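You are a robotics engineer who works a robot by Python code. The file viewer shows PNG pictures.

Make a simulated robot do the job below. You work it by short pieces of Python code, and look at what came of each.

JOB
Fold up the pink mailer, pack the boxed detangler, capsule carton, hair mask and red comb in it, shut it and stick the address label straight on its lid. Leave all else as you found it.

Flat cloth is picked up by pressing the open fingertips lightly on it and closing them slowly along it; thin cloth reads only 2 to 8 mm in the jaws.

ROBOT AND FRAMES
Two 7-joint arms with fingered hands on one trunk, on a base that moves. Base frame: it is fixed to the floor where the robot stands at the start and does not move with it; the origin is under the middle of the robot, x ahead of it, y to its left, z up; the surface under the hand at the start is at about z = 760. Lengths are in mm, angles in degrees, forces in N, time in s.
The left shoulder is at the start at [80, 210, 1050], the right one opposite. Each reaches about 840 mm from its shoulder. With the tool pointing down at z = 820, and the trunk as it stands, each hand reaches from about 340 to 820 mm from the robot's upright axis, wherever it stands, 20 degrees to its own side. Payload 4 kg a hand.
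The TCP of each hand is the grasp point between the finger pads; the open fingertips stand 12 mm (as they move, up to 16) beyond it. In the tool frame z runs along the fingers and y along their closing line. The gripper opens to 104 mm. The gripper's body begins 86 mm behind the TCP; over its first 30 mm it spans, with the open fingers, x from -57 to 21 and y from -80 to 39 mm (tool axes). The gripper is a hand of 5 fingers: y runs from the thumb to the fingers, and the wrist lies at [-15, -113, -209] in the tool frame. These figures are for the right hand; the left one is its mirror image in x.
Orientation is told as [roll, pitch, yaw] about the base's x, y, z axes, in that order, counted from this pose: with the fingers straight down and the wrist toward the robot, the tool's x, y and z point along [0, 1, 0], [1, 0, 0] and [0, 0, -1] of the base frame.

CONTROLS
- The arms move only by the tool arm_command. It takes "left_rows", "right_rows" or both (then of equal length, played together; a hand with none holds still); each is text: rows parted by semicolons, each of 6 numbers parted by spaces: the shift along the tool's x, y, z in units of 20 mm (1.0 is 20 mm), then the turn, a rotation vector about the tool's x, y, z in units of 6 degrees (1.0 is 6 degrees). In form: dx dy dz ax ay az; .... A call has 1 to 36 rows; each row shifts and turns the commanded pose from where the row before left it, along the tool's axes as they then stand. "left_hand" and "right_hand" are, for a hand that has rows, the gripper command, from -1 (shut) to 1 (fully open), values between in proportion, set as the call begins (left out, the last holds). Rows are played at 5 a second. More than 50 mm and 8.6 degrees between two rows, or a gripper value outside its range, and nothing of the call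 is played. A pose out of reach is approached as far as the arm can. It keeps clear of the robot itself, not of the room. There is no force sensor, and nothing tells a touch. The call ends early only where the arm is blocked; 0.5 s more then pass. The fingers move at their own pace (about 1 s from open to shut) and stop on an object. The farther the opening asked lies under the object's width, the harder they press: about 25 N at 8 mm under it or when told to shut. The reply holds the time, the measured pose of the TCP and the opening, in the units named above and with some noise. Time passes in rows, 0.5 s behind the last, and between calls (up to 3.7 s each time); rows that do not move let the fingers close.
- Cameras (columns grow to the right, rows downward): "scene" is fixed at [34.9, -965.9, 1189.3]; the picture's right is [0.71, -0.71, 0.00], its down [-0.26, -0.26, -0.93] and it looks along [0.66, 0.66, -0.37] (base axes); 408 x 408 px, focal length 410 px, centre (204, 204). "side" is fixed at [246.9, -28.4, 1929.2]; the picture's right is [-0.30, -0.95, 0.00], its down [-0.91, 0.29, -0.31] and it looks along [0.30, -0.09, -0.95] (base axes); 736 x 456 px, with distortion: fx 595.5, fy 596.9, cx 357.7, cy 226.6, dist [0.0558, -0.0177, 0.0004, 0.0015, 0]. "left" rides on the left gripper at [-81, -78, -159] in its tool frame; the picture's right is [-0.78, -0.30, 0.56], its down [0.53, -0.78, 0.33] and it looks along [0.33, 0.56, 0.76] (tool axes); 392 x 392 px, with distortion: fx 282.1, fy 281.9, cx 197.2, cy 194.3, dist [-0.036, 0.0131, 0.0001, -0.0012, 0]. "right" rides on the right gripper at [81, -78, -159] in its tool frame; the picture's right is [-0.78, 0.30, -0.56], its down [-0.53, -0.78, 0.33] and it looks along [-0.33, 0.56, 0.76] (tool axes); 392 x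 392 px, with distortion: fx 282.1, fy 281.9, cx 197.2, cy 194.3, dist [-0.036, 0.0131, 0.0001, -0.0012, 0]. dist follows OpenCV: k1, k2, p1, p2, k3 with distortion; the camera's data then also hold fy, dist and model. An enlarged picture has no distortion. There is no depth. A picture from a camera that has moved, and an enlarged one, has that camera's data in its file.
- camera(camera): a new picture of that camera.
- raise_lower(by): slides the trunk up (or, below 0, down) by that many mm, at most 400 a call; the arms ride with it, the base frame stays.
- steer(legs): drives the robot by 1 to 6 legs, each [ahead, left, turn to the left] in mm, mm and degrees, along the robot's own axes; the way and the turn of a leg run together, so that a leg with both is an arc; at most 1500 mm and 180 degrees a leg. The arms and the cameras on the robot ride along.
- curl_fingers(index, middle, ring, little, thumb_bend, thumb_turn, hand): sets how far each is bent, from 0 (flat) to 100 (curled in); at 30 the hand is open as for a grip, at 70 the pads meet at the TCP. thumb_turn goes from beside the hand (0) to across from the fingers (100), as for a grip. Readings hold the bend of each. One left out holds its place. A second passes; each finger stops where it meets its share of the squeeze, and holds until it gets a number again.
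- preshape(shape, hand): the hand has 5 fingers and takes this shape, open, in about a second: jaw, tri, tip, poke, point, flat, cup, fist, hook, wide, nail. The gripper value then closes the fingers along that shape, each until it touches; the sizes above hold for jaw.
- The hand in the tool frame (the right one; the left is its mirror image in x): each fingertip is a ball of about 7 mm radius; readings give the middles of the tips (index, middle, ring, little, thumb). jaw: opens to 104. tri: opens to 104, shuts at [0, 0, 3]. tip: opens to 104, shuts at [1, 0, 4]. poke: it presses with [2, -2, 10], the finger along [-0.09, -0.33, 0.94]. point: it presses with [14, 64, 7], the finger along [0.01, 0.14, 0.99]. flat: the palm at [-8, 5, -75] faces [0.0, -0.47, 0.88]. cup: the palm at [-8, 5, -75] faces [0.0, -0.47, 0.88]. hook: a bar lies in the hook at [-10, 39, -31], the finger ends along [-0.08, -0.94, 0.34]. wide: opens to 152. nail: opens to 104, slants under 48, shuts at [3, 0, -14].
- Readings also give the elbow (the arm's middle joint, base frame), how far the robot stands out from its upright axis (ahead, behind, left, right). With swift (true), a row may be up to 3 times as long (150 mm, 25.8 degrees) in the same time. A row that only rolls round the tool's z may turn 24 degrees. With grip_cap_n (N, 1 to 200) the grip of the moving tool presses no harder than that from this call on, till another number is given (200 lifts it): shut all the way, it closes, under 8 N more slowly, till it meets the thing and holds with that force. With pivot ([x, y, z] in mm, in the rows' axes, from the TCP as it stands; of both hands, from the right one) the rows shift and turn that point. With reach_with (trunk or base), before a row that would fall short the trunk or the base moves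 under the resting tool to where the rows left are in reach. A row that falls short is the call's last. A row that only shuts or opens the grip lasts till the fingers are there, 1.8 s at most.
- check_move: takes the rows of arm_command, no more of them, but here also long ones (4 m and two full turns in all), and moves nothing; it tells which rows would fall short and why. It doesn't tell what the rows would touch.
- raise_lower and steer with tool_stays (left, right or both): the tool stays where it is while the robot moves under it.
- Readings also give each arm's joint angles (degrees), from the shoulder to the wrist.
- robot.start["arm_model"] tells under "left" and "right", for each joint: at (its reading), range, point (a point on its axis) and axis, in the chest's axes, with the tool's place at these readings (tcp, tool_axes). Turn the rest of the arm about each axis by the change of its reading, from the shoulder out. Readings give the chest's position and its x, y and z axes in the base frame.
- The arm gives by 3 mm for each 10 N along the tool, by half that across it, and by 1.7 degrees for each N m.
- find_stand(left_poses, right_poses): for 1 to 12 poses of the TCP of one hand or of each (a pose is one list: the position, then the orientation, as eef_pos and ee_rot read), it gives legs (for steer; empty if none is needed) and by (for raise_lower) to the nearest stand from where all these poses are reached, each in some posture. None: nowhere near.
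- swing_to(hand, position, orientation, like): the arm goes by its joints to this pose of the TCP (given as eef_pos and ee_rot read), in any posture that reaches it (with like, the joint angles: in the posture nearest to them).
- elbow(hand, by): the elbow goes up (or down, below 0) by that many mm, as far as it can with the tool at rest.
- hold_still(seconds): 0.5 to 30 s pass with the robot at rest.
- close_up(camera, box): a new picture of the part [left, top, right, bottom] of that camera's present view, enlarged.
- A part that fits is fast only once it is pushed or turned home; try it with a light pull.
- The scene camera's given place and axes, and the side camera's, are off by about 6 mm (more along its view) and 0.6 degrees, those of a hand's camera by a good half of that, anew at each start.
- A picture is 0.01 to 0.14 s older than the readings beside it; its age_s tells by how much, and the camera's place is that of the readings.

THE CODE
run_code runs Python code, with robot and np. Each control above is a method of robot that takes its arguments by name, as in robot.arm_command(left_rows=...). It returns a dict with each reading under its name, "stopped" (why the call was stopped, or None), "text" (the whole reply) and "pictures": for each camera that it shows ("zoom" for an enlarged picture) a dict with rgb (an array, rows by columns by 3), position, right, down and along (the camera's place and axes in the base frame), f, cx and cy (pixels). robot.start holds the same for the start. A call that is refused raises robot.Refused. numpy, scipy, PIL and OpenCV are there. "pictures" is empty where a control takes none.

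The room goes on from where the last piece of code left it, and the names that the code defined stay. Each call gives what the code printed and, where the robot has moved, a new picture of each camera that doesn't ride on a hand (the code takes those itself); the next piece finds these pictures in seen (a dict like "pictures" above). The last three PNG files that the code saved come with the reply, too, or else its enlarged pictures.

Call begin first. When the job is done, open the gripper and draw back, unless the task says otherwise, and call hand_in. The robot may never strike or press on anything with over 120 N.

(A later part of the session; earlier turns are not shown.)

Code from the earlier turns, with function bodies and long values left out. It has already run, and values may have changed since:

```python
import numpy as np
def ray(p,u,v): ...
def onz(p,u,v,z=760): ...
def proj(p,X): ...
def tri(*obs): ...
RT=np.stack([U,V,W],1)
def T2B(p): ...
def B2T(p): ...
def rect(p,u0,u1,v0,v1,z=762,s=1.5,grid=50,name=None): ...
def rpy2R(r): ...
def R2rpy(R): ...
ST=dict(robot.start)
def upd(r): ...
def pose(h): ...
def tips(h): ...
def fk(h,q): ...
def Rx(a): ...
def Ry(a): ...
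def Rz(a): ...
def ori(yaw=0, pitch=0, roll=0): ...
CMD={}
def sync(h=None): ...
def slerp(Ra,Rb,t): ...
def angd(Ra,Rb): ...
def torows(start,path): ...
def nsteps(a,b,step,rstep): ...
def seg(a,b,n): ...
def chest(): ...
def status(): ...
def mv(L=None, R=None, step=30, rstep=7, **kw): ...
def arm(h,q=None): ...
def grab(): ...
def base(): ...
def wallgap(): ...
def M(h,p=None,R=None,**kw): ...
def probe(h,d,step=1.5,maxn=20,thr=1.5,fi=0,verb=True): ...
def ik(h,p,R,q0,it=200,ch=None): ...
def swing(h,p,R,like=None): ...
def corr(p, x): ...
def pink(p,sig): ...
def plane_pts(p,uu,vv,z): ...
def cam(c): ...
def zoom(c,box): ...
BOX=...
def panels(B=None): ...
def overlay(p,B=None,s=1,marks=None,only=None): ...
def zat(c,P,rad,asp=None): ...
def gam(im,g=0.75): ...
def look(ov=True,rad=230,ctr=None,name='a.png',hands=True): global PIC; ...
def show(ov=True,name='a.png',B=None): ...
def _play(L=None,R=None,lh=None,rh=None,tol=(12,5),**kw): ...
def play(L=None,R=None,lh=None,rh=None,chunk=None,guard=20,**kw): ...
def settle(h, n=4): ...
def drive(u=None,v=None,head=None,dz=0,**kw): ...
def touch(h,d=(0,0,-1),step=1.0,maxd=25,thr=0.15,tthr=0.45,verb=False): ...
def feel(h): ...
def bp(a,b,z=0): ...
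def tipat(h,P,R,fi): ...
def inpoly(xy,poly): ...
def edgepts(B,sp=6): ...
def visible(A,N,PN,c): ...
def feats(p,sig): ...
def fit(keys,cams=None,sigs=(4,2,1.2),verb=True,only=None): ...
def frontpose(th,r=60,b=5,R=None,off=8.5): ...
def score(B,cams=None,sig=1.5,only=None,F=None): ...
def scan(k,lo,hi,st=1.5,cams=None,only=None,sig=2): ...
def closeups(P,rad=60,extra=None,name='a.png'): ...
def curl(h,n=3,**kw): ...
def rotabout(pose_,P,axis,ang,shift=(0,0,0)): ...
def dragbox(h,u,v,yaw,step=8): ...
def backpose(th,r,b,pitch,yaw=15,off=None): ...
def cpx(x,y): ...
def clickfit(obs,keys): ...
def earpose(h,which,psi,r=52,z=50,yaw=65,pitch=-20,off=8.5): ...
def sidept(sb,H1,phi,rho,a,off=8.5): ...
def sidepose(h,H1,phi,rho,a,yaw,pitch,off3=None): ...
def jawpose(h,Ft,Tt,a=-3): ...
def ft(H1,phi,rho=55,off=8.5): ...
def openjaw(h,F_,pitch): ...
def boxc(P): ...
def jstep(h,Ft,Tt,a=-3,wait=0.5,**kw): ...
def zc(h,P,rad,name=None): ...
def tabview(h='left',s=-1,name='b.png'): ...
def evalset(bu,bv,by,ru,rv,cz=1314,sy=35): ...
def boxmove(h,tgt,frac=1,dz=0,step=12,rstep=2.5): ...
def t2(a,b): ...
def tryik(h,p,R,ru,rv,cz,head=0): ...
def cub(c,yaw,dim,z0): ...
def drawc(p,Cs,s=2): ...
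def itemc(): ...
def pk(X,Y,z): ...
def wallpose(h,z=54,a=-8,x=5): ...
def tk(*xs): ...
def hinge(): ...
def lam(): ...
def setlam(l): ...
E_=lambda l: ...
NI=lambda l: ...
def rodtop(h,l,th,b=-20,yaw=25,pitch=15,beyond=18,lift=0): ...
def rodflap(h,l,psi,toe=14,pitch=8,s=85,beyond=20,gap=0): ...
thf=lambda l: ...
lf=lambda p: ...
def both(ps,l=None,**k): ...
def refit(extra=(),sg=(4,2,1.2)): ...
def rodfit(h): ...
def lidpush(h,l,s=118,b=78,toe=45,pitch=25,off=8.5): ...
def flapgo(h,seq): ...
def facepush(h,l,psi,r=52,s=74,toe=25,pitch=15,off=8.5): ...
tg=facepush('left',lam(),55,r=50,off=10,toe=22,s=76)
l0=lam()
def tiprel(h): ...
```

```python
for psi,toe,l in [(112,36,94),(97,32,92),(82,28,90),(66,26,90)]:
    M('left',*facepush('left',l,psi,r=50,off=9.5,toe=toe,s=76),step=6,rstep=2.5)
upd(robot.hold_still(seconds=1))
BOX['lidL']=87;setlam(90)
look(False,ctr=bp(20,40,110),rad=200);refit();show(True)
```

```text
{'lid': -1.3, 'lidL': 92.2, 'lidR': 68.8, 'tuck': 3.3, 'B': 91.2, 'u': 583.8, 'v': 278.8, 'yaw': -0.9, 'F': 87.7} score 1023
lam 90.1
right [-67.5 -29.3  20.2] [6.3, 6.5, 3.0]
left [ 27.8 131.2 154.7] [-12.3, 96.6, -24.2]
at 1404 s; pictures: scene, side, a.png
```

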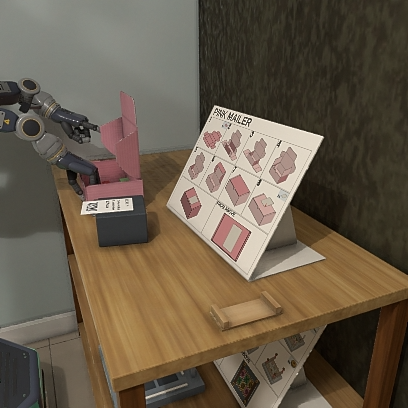

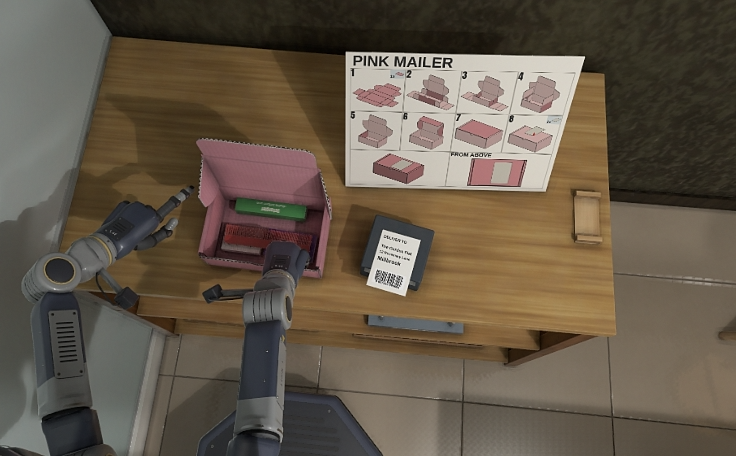

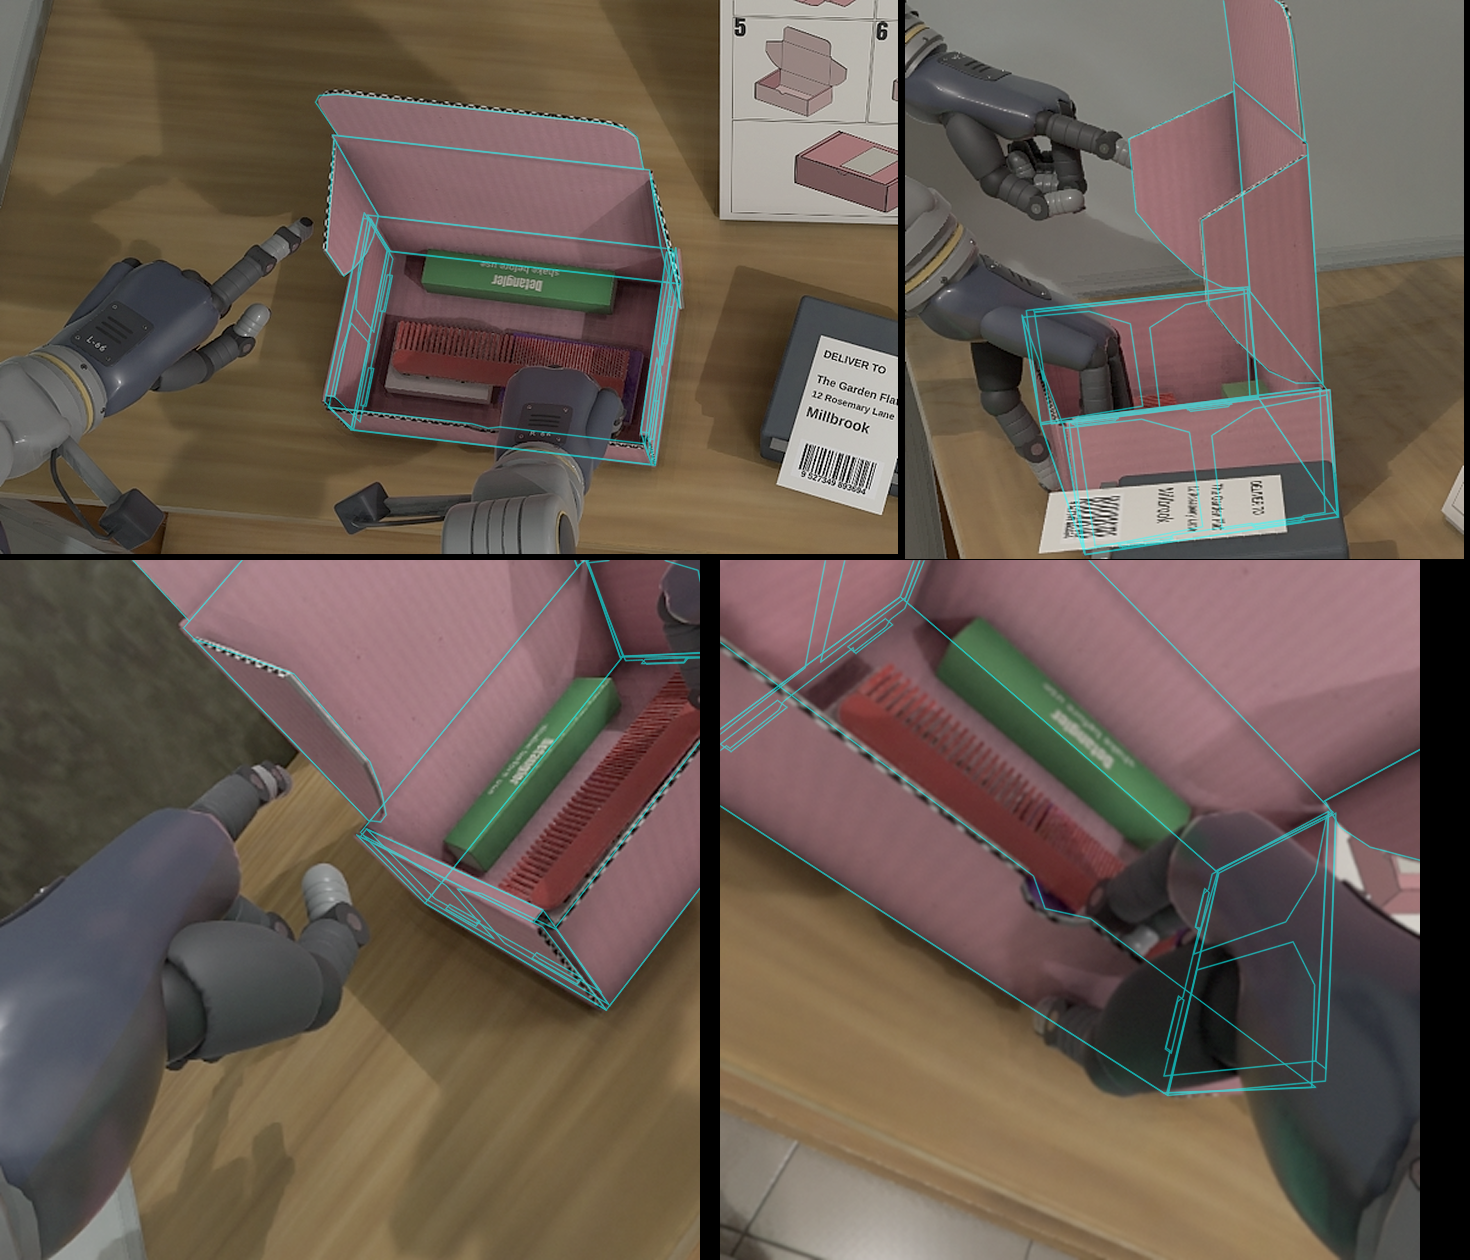

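```python
def unpinch(h):
    k='rh' if h=='right' else 'lh'
    dz=pose(h)[0][2]-CMD[h][0][2]
    M(h,CMD[h][0]+[0,0,max(dz-1.3,0.3)],step=2)
    M(h,CMD[h][0]+[0,0,0.5],**{k:-0.72});upd(robot.hold_still(seconds=1.0))
    print(ST[h+'_finger_gap'],feel(h))
    M(h,CMD[h][0]+[-2,0,25],step=5);M(h,CMD[h][0]+[-3,0,70],step=10)
unpinch('right')
M('left',CMD['left'][0]+[-70,0,30],step=15)
M('right',CMD['right'][0]+[-30,-100,45],step=25)
upd(robot.preshape(shape='point',hand='right'));curl('right',index=0)
tg=facepush('right',lam(),52,r=50,off=10,toe=20,s=76)
M('right',tg[0]+[-60,-12,10],tg[1],step=25,rstep=6)
upd(robot.preshape(shape='jaw',hand='left'))
look(False,ctr=bp(0,0,100),rad=200);refit()
Rl=ori(BOX['yaw']+5,0)
M('left',bp(-95,45,140),Rl,step=20,rstep=5,lh=-0.68)
M('left',bp(-75,37,105),step=10);upd(robot.hold_still(seconds=0.6))
print(ST['left_finger_gap'],np.array([boxc(t) for t in tips('left')]))
status()
look(False,ctr=bp(0,0,100),rad=200);refit();show(True)
```

```text
13.3 right dp [-0.3 -1.8  2.8] drot [-0.1, -0.1, -0.03]
right [1.0, 100.0, 99.0, 99.0, 99.0, 87.0] [[11.0, 96.2, -24.7], [-9.0, -7.1, -57.8], [-25.1, -10.2, -61.5], [-37.5, -10.1, -65.3], [19.0, 30.8, -26.4]]
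{'lid': -1.3, 'lidL': 92.9, 'lidR': 67.7, 'tuck': 3.2, 'B': 91.2, 'u': 583.2, 'v': 279.7, 'yaw': -1.2, 'F': 87.8} score 1310
lam 90.1
right [ -21.  -159.3  167.4] [11.0, 96.2, -24.7]
left [-65.5 148.  149.2] [-5.9, 58.9, 1.9]
16.9 [[-61.   32.7 100.5]
 [-62.6  49.4 100.9]
 [-63.1  65.2 104.3]
 [-63.2  81.8 115.8]
 [-93.   36.2 100.6]]
left p [506.8 318.8 864.4] err [-2.2  0.4 -0.9] 0.3 elb [ 118.9  454.6 1034.6] q [-22   0  -3  94 -20 -62  33] gap 16.9
right p [480.6  81.7 878.8] err [-1.3 -1.8  1.6] 0.1 elb [  44.3  112.3 1066.2] q [ 46 -21 -29 103  30 -47 -55] gap 50.6
{'lid': -1.6, 'lidL': 92.3, 'lidR': 68.6, 'tuck': 2.9, 'B': 91.3, 'u': 582.6, 'v': 279.1, 'yaw': -1.3, 'F': 88.1} score 1068
lam 90.2
right [ -20.3 -159.1  167.3] [11.0, 96.2, -24.7]
left [-60.5  33.2 100.5] [-6.1, 15.7, 3.6]
at 1426 s; pictures: scene, side, a.png
```

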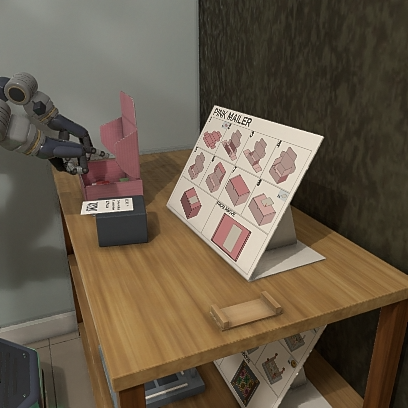

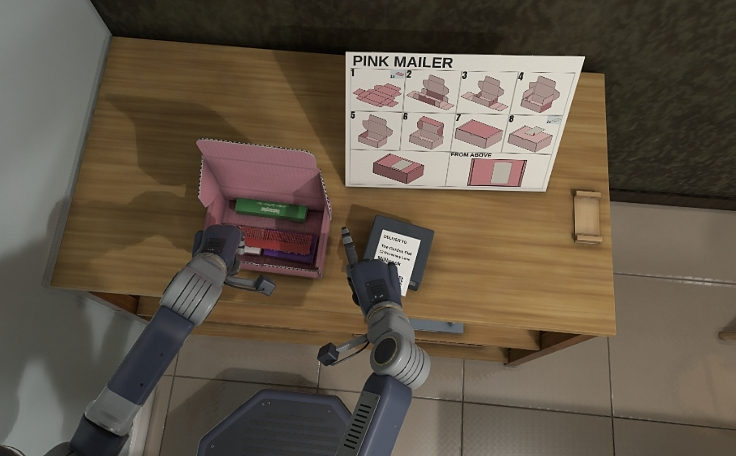

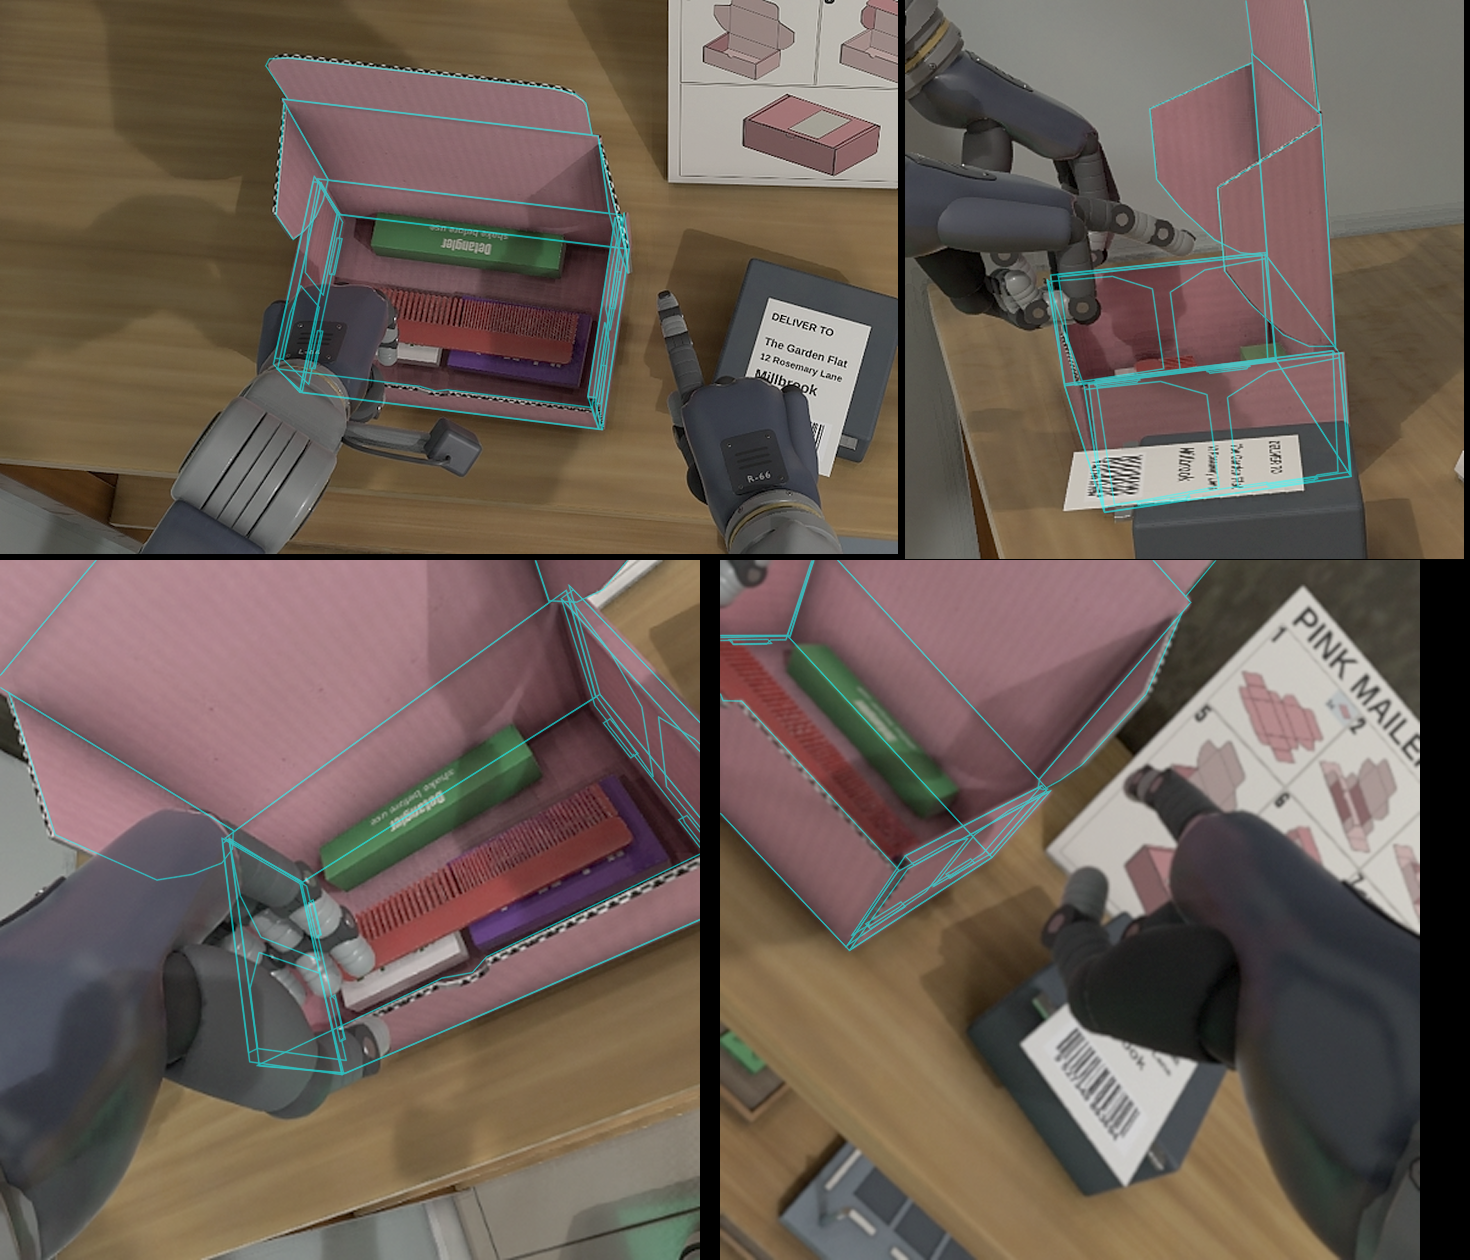

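```python
M('left',bp(-72.5,37,60),step=8);M('left',bp(-71.5,37,27),step=6)
print(feel('left'),np.array([boxc(t) for t in tips('left')]))
M('left',CMD['left'][0]+[0,0,-0.5],lh=-1,grip_cap_n=200);upd(robot.hold_still(seconds=1.2))
M('left',CMD['left'][0]+[0,0,0.3],lh=-1,grip_cap_n=200);upd(robot.hold_still(seconds=0.6))
print(ST['left_finger_gap'],feel('left'))
for i in range(2):
    M('left',CMD['left'][0]+[0,0,-3]);print(feel('left'))
look(False,ctr=bp(0,0,100),rad=200);refit()
tg=facepush('right',lam(),55,r=50,off=10,toe=20,s=76)
M('right',tg[0]+[-25,-10,0],tg[1],step=14);M('right',*tg,step=8)
l0=lam()
for psi,toe,l in [(66,22,l0),(78,24,l0),(90,27,l0),(100,30,l0+1),(110,33,l0+3)]:
    M('right',*facepush('right',l,psi,r=48,toe=toe,s=76),step=4,rstep=2.5)
BOX['lidR']=110
look(False,ctr=bp(20,-40,110),rad=200);refit();show(True);print(tiprel('right'))
```

```text
left dp [-1.1  0.  -0.2] drot [0.11, -0.19, -0.05] [[-56.4  32.3  23.2]
 [-58.   49.   23.6]
 [-58.6  64.8  27. ]
 [-58.7  81.4  38.4]
 [-88.5  35.8  23.3]]
0.0 left dp [-2.3 -0.4 -0.6] drot [0.12, -0.29, -0.35]
left dp [-2.3 -0.4  1.7] drot [0.12, -0.29, -0.35]
left dp [-1.6 -1.2  5.3] drot [0.24, -0.59, -0.35]
{'lid': -1.1, 'lidL': 91.9, 'lidR': 68.5, 'tuck': 2.7, 'B': 91.1, 'u': 585.3, 'v': 287.3, 'yaw': 5.6, 'F': 85.9} score 987
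lam 90.0
right [ -43.9 -162.7  167.5] [11.0, 96.2, -24.7]
left [-67.4  30.2  22.1] [-6.0, 4.6, 4.0]
{'lid': -3.4, 'lidL': 91.9, 'lidR': 113.1, 'tuck': 3.1, 'B': 91.7, 'u': 587.8, 'v': 288.3, 'yaw': 6.6, 'F': 85.1} score 968
lam 91.7
right [ 22.3 -93.7 168.9] [16.5, 100.8, -32.6]
left [-67.3  31.7  20.3] [-6.2, 4.5, 4.3]
{'s': np.float64(87.6), 'r': np.float64(50.6), 'off': np.float64(9.8)}
at 1442 s; pictures: scene, side, a.png
```

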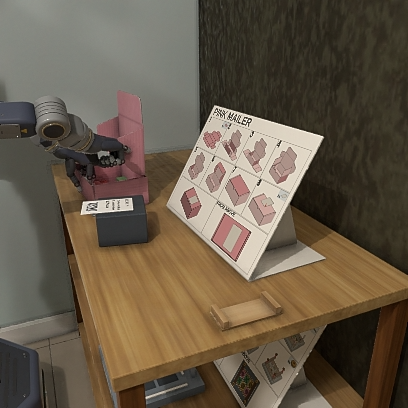

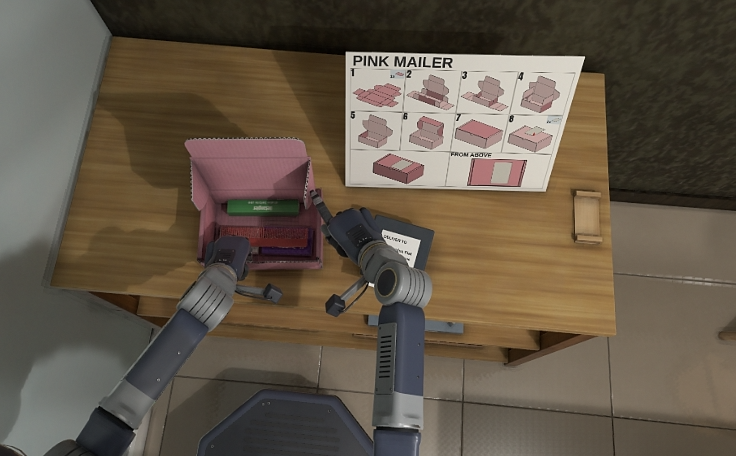

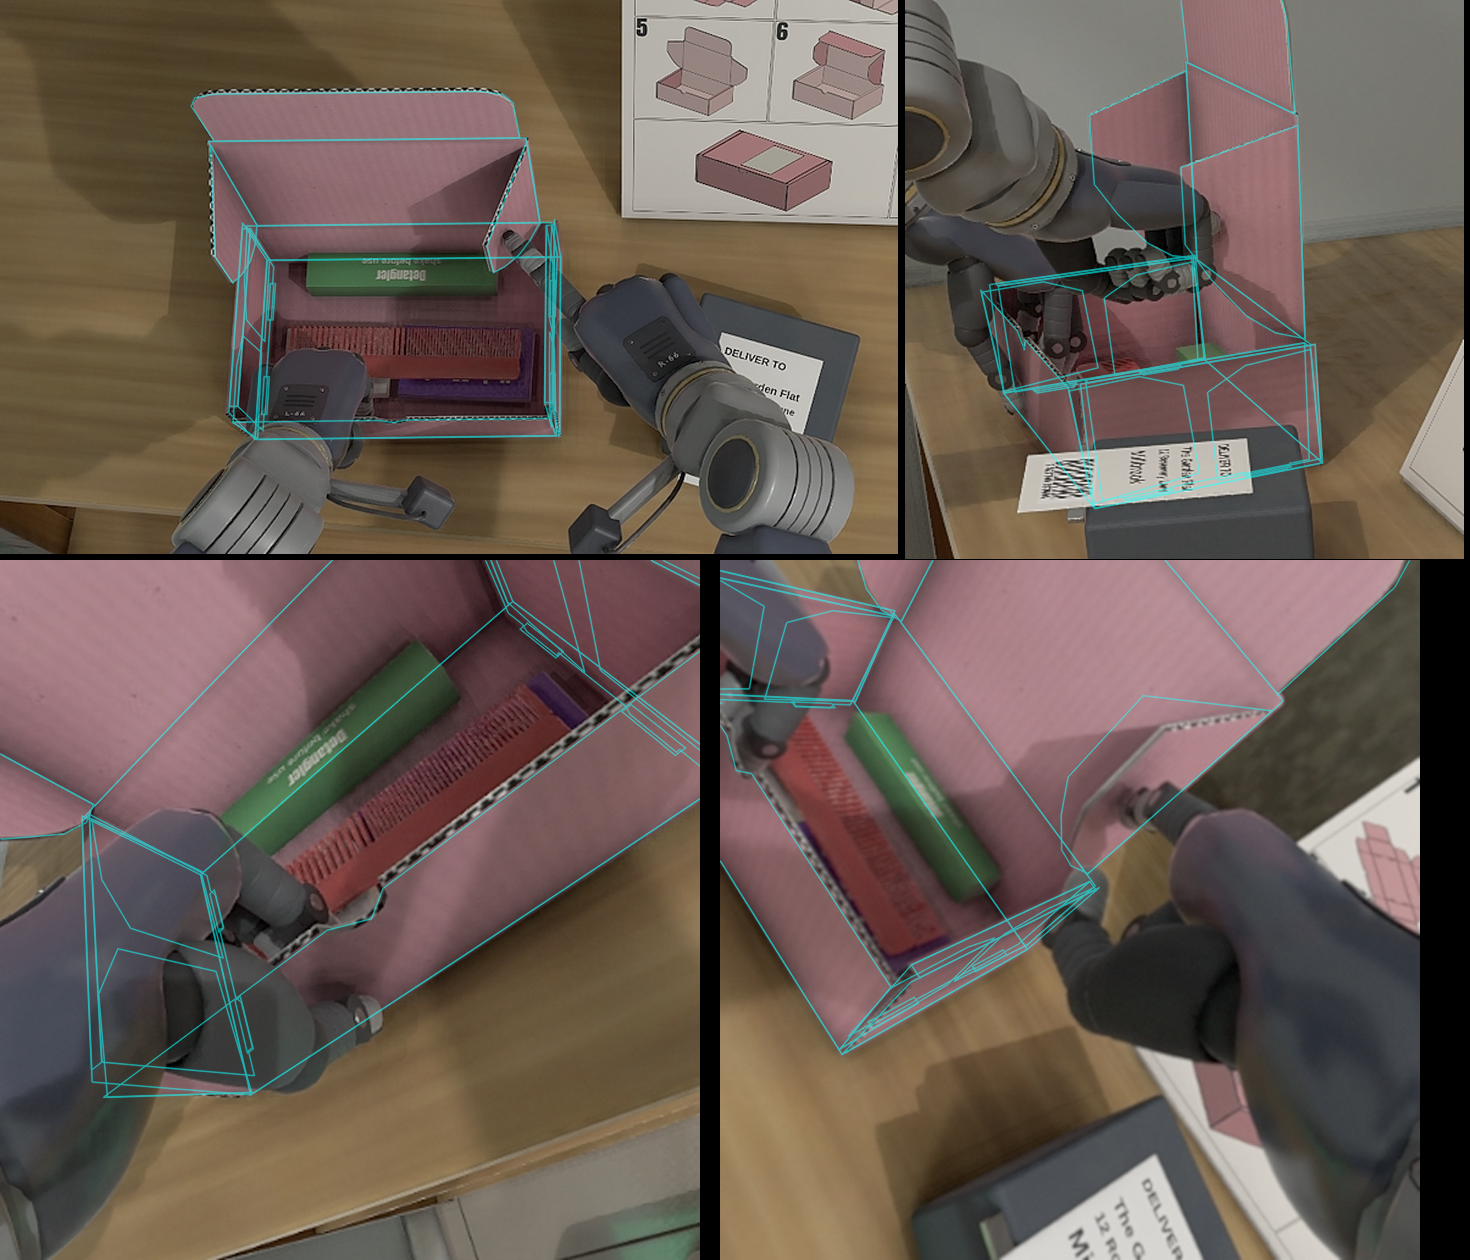

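```python
for psi,toe,l in [(116,35,93),(123,37,94)]:
    M('right',*facepush('right',l,psi,r=49,toe=toe,s=76),step=4,rstep=2.5)
BOX['lidR']=121
look(False,ctr=bp(20,-40,110),rad=200);refit();show(True,name='b.png');t=tiprel('right');print(t)
if t['r']<64 and 0<t['off']<20:
    for psi,toe,l in [(112,35,94),(97,31,92),(82,27,90),(66,24,90)]:
        M('right',*facepush('right',l,psi,r=50,off=9.5,toe=toe,s=76),step=6,rstep=2.5)
    upd(robot.hold_still(seconds=1))
    BOX['lidR']=88;setlam(90)
    look(False,ctr=bp(20,-40,110),rad=200);refit();show(True)
```

```text
{'lid': -6.8, 'lidL': 92.6, 'lidR': 124.5, 'tuck': 3.5, 'B': 91.5, 'u': 587.9, 'v': 289.1, 'yaw': 6.7, 'F': 85.4} score 971
lam 95.3
right [ 30.2 -85.8 167.3] [13.1, 99.8, -29.5]
left [-67.2  31.1  20.2] [-6.2, 4.5, 4.3]
{'s': np.float64(83.4), 'r': np.float64(50.3), 'off': np.float64(11.9)}
{'lid': -1.8, 'lidL': 92.1, 'lidR': 89.7, 'tuck': 3.1, 'B': 91.3, 'u': 587.7, 'v': 288.9, 'yaw': 6.8, 'F': 86.0} score 936
lam 90.5
right [  27.6 -134.5  158.3] [11.7, 95.8, -24.5]
left [-67.   31.4  20.2] [-6.2, 4.5, 4.3]
at 1451 s; pictures: scene, side, b.png, a.png
```

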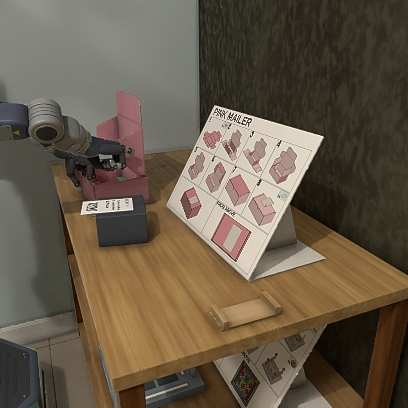

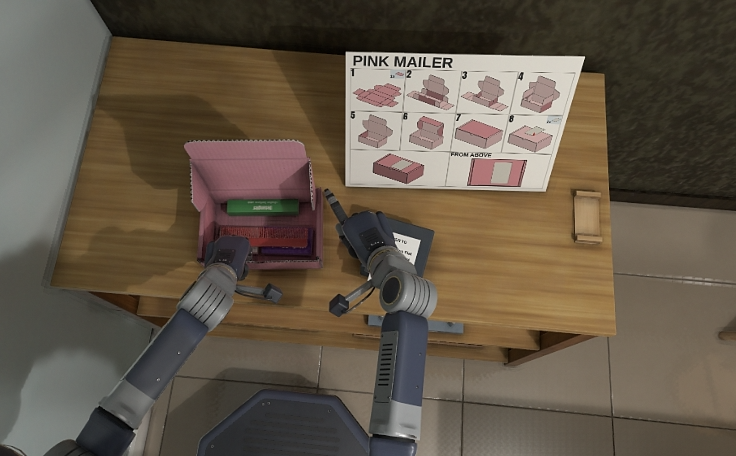

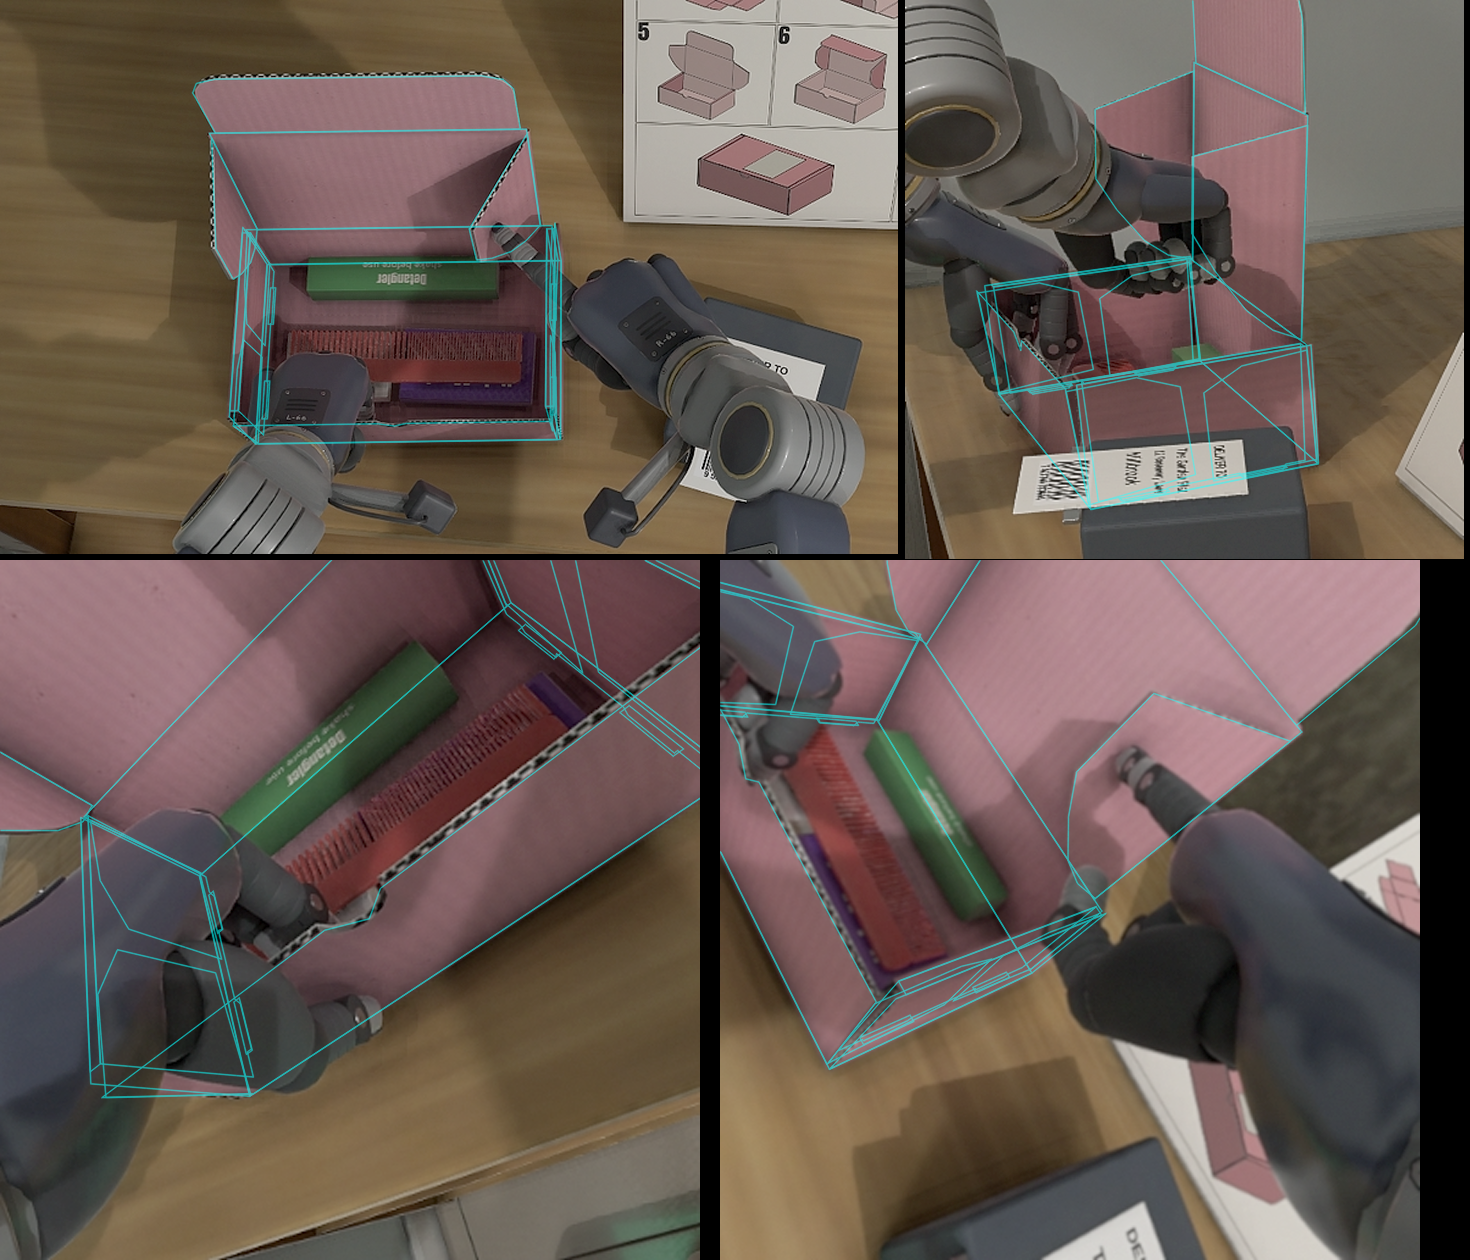

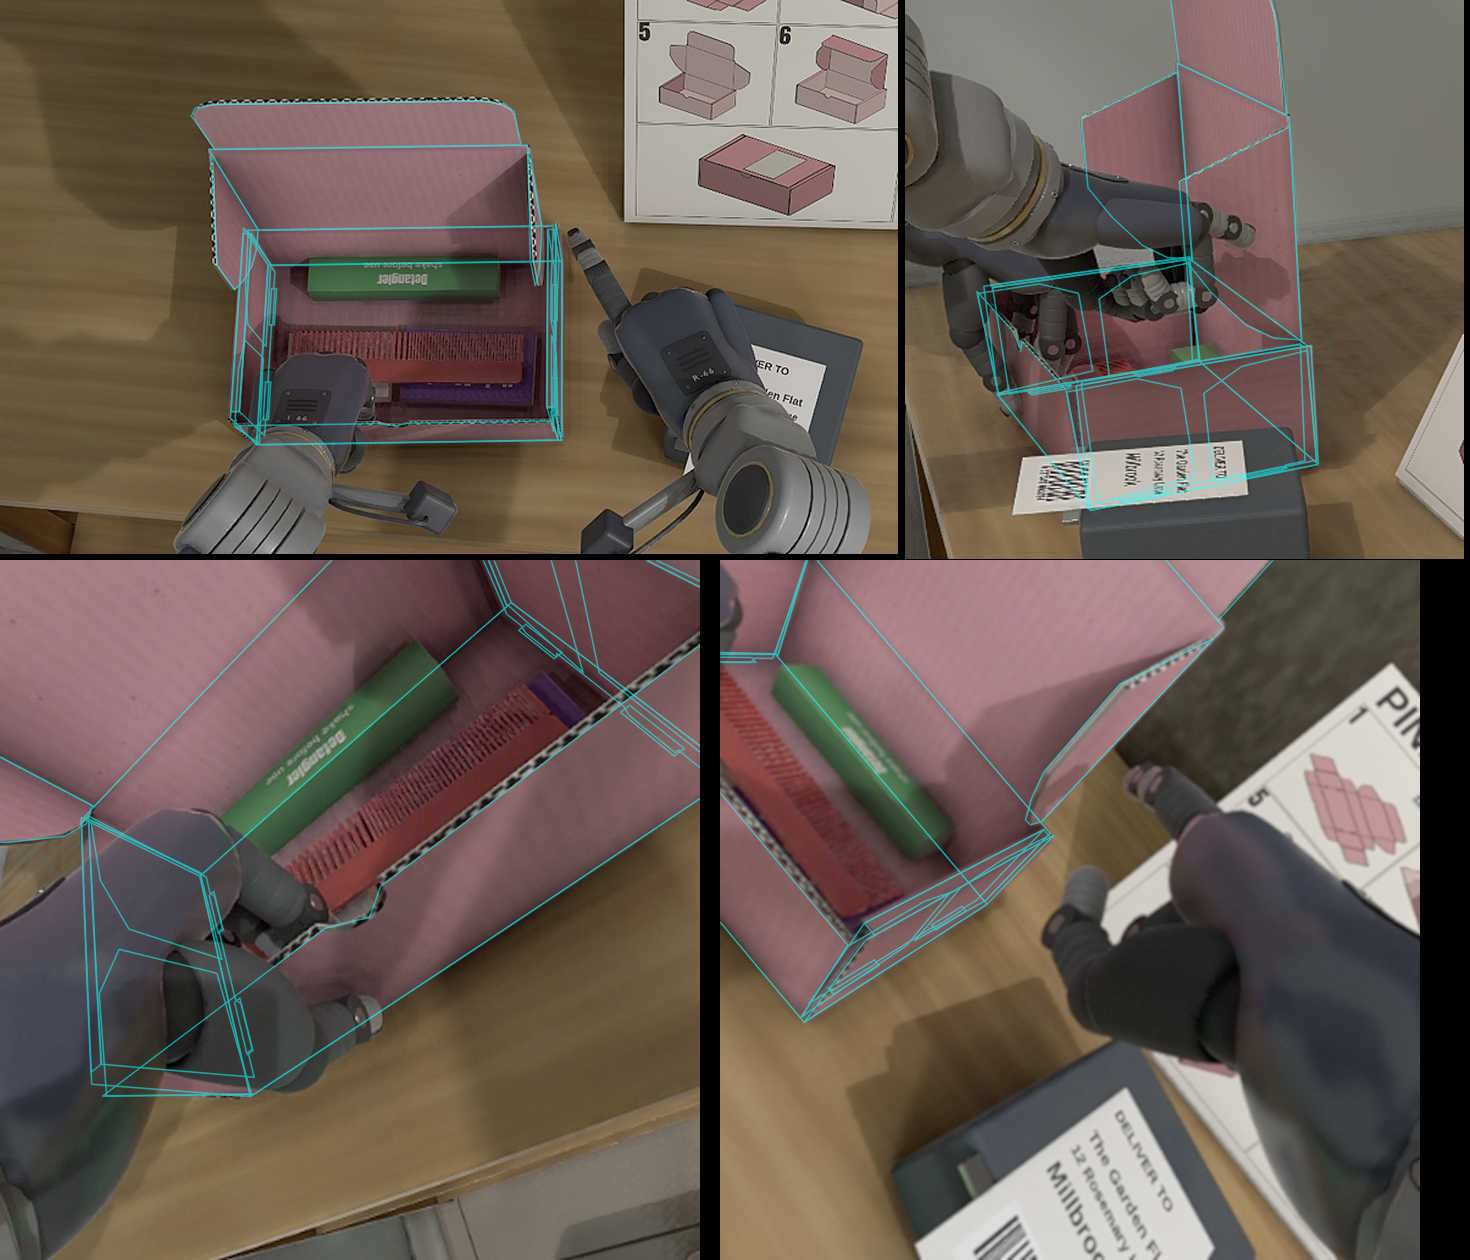

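```python
M('right',CMD['right'][0]+[-70,-45,25],step=15)
unpinch('left')
look(False,ctr=bp(20,0,130),rad=210);refit();show(True)
def tuckpinch(h,l,th,r=48,b=5,lead=0,back=0):
    q=hinge()+139*E_(l)+r*E_(l-th);R=ori(BOX['yaw'],90-(l-th)+lead)
    R=R@Rz(2 if h=='left' else -2)
    return (bp(q[0],b,q[1])-R@np.array([0,0,3.5+back]),R)
b,hd=base();cz=ST['chest position'][2]
for a in [dict(l=90,th=3,lead=17,back=50),dict(l=90,th=3,lead=17),dict(l=95,th=25),dict(l=97,th=45),dict(l=100,th=65),dict(l=102,th=85),dict(l=104,th=100),dict(l=104,th=100,back=60)]:
    t=tuckpinch('left',**a);print(a,t[0],boxc(t[0]+t[1]@[15,-113,-209]),tryik('left',*t,b[0],b[1],cz))
print(R2rpy(RT@tuckpinch('left',90,0)[1]),R2rpy(RT@ori(BOX['yaw'])))
print([ (j['range']) for j in robot.start['arm_model']['left']['joints']] if 'joints' in robot.start['arm_model']['left'] else robot.start['arm_model']['left'])
```

```text
14.3 left dp [-2.6 -0.3 -0.3] drot [0.32, -0.28, -0.15]
{'lid': -1.8, 'lidL': 91.5, 'lidR': 89.6, 'tuck': 2.6, 'B': 91.5, 'u': 588.1, 'v': 288.6, 'yaw': 6.8, 'F': 87.6} score 1161
lam 90.3
right [ -47.4 -170.5  182.3] [11.7, 95.8, -24.5]
left [-64.7  31.  114.4] [-5.8, 15.0, 4.2]
{'l': 90, 'th': 3, 'lead': 17, 'back': 50} [ 636.8  299.4 1077.3] [-127.4   23.9  474.9] ([6, 31, -41, 97, -17, -78, 41], np.float64(0.0))
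{'l': 90, 'th': 3, 'lead': 17} [ 653.8  301.5 1030.3] [-110.3   23.9  427.9] ([7, 28, -41, 90, -19, -68, 43], np.float64(0.0))
{'l': 95, 'th': 25} [ 652.   301.3 1026.9] [-112.1   23.9  424.6] ([7, 28, -42, 90, -19, -68, 43], np.float64(0.0))
{'l': 97, 'th': 45} [ 642.8  300.2 1018.6] [-161.5   23.9  353.8] ([11, 14, -47, 91, -49, -49, 60], np.float64(0.0))
{'l': 100, 'th': 65} [ 639.6  299.8 1006.5] [-183.2   23.9  274. ] ([26, 10, -66, 81, -88, -45, 97], np.float64(0.1))
{'l': 102, 'th': 85} [637.3 299.5 991.1] [-182.6   23.9  184.4] ([98, -36, -73, 61, -38, 53, -5], np.float64(0.0))
{'l': 104, 'th': 100} [639.9 299.8 978.5] [-163.6   23.9  120.7] ([-17, 18, -21, 37, 39, 78, -33], np.float64(0.0))
{'l': 104, 'th': 100, 'back': 60} [580.4 292.7 982.7] [-223.5   23.9  124.9] ([91, -22, -85, 50, -13, 73, -17], np.float64(0.0))
[  0.    0.  -17.9] [  0.    0.  -15.9]
{'at': [-65.87, 65.05, 24.69, 100.12, -56.97, -115.28, 1.99], 'range': [[-107.0, 107.0], [-66.0, 124.0], [-147.0, 147.0], [2.0, 147.0], [-164.0, 164.0], [-115.0, 115.0], [-172.0, 172.0]], 'point': [[78.2, 212.3, 69.8], [78.3, 212.1, -0.2], [111.7, 137.6, -38.0], [178.9, -32.8, -142.6], [214.2, -18.7, -52.1], [308.6, -24.6, 128.6], [350.8, -24.7, 72.8]], 'axis': [[-0.0016, 0.002, 1.0], [-0.9126, -0.4088, -0.0007], [-0.3713, 0.8283, 0.4195], [-0.7578, -0.5314, 0.3785], [-0.4629, 0.029, -0.8859], [-0.0277, -0.9994, -0.0183], [-0.6034, 0.0021, 0.7974]], 'slides': [False, False, False, False, False, False, False], 'tcp': [422.5, -40.1, -80.4], 'tool_axes': [[-0.0001, 1.0, -0.0027], [1.0, 0.0001, 0.002], [0.002, -0.0027, -1.0]]}
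at 1459 s; pictures: scene, side, a.png
```

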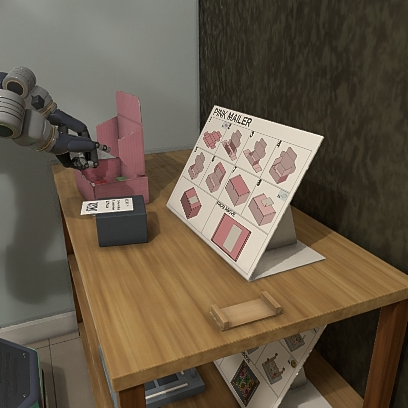

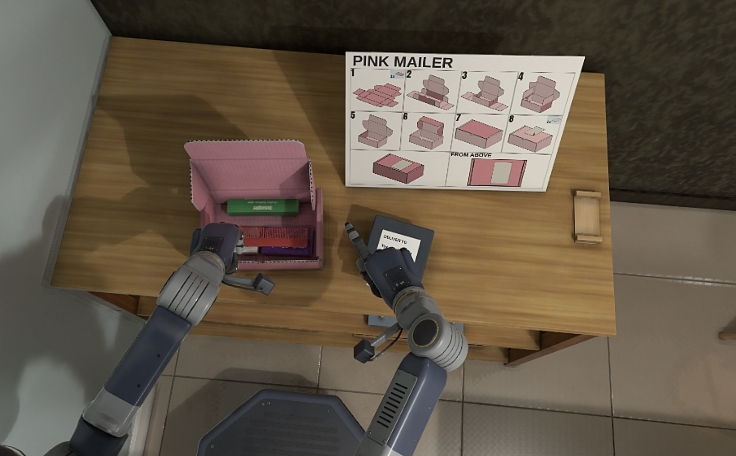

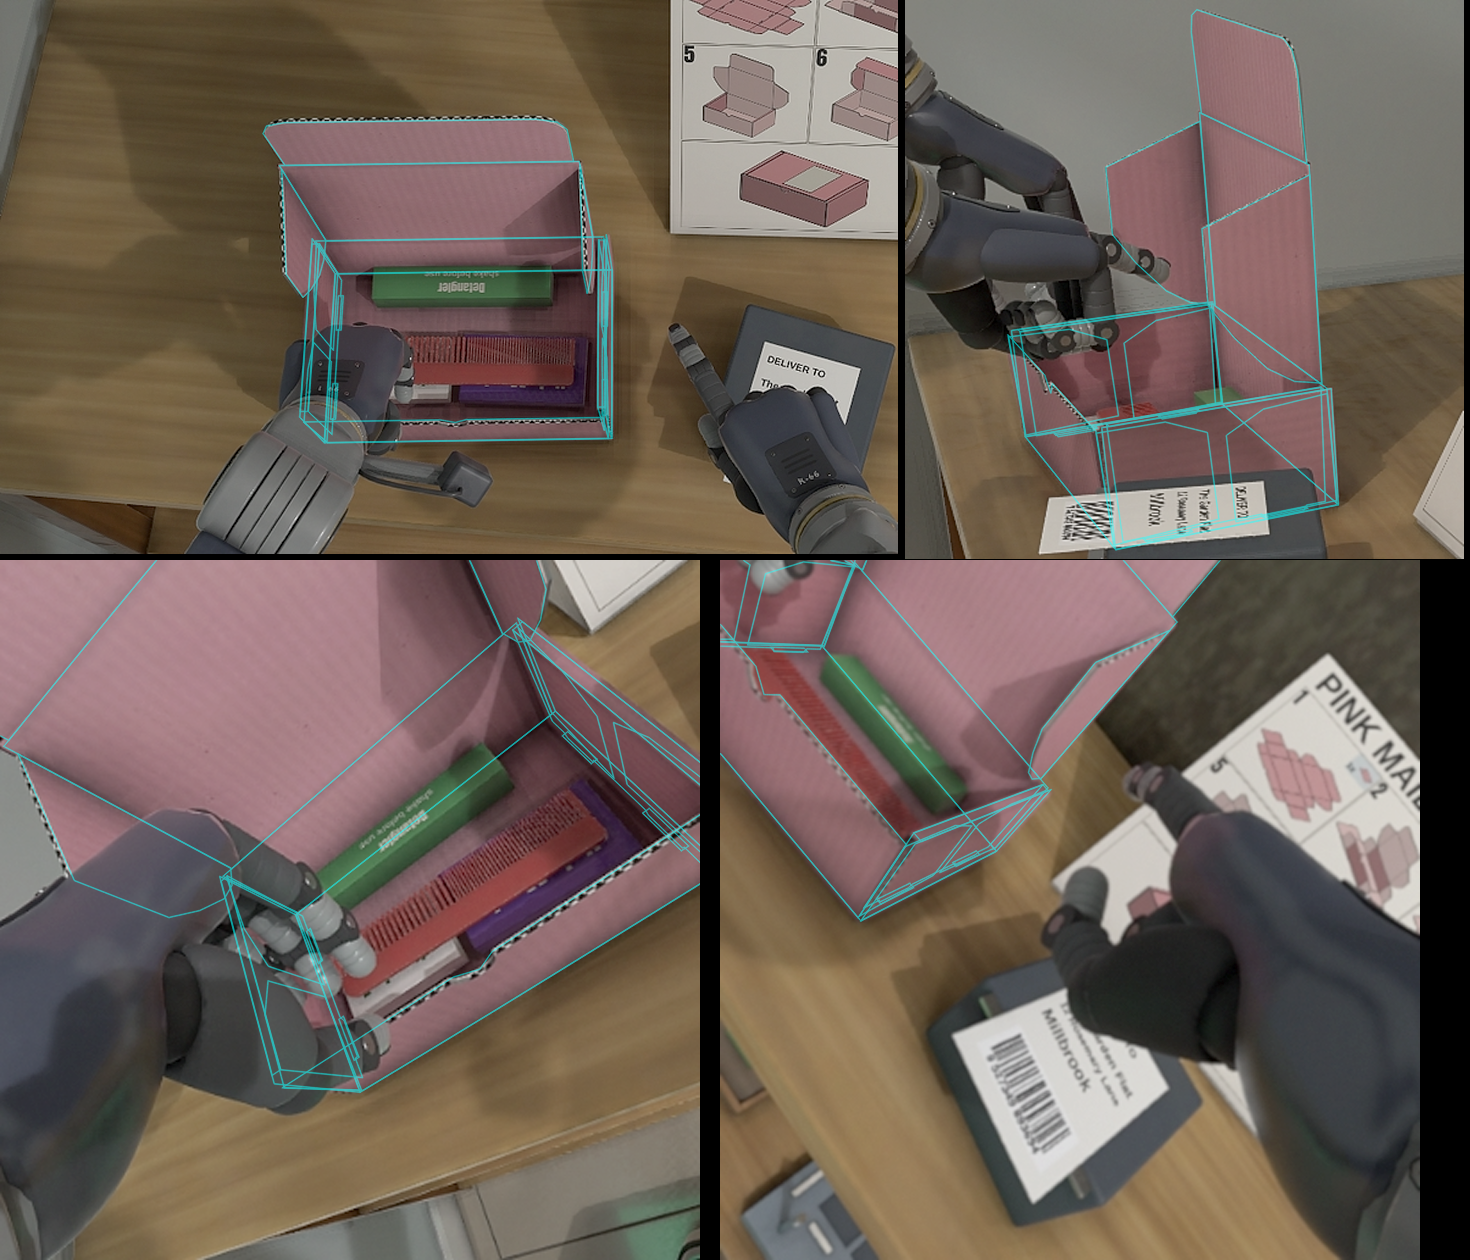

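```python
l0=lam()
pre=tuckpinch('left',l0,3,lead=17,back=62)
M('left',bp(-80,15,250),ori(BOX['yaw'],10),step=25,rstep=5,lh=-0.15)
M('left',bp(-40,8,335),pre[1],step=25,rstep=5)
M('left',pre[0]+[0,0,12],pre[1],step=20);M('left',*pre,step=10)
print(settle('left'))
M('left',*tuckpinch('left',l0,3,lead=17,back=25),step=8)
M('left',*tuckpinch('left',l0,3,lead=17),step=6)
status();print(np.array([boxc(t) for t in tips('left')]))
PATH=[(95,25),(97,45),(100,65),(102,85),(104,100)]
P=[];cur=CMD['left']
for l,th in PATH:
    t=tuckpinch('left',l,th);P+=seg(cur,t,nsteps(cur,t,10,6));cur=t
print(robot.check_move(left_rows=torows(CMD['left'],P))['text'][:600])
look(False,ctr=bp(20,0,190),rad=210);refit();show(True)
```

```text
[-2.6 -0.2  0. ]
left p [ 654.9  300.7 1031.9] err [ 0.1 -0.9  1.6] 0.3 elb [ 234.   413.1 1050.3] q [-19  23  -5  91 -25 -64  30] gap 43.0
right p [493.5  59.4 893.9] err [-0.6 -1.   1.8] 0.3 elb [  86.1   77.6 1043.8] q [ 51 -12 -30 101  40 -62 -65] gap 51.1
[[ 97.5  -2.8 278. ]
 [ 96.6  13.6 277.9]
 [ 97.4  31.  281.4]
 [ 95.5  45.8 294.3]
 [ 40.5   4.9 258.7]]
every row is in reach
left fingertips at the last pose, as now bent (base frame): [[709.0, 21.0, 1009.0], [714.0, 37.0, 1008.0], [715.0, 55.0, 1010.0], [707.0, 72.0, 1013.0], [706.0, 30.0, 949.0]]
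{'lid': -2.1, 'lidL': 91.8, 'lidR': 89.9, 'tuck': 3.1, 'B': 91.7, 'u': 588.8, 'v': 288.6, 'yaw': 6.6, 'F': 86.8} score 1051
lam 90.4
right [ -47.4 -170.6  182.3] [11.7, 95.8, -24.5]
left [ 96.8  -2.4 278. ] [-5.8, 30.4, 4.0]
at 1468 s; pictures: scene, side, a.png
```

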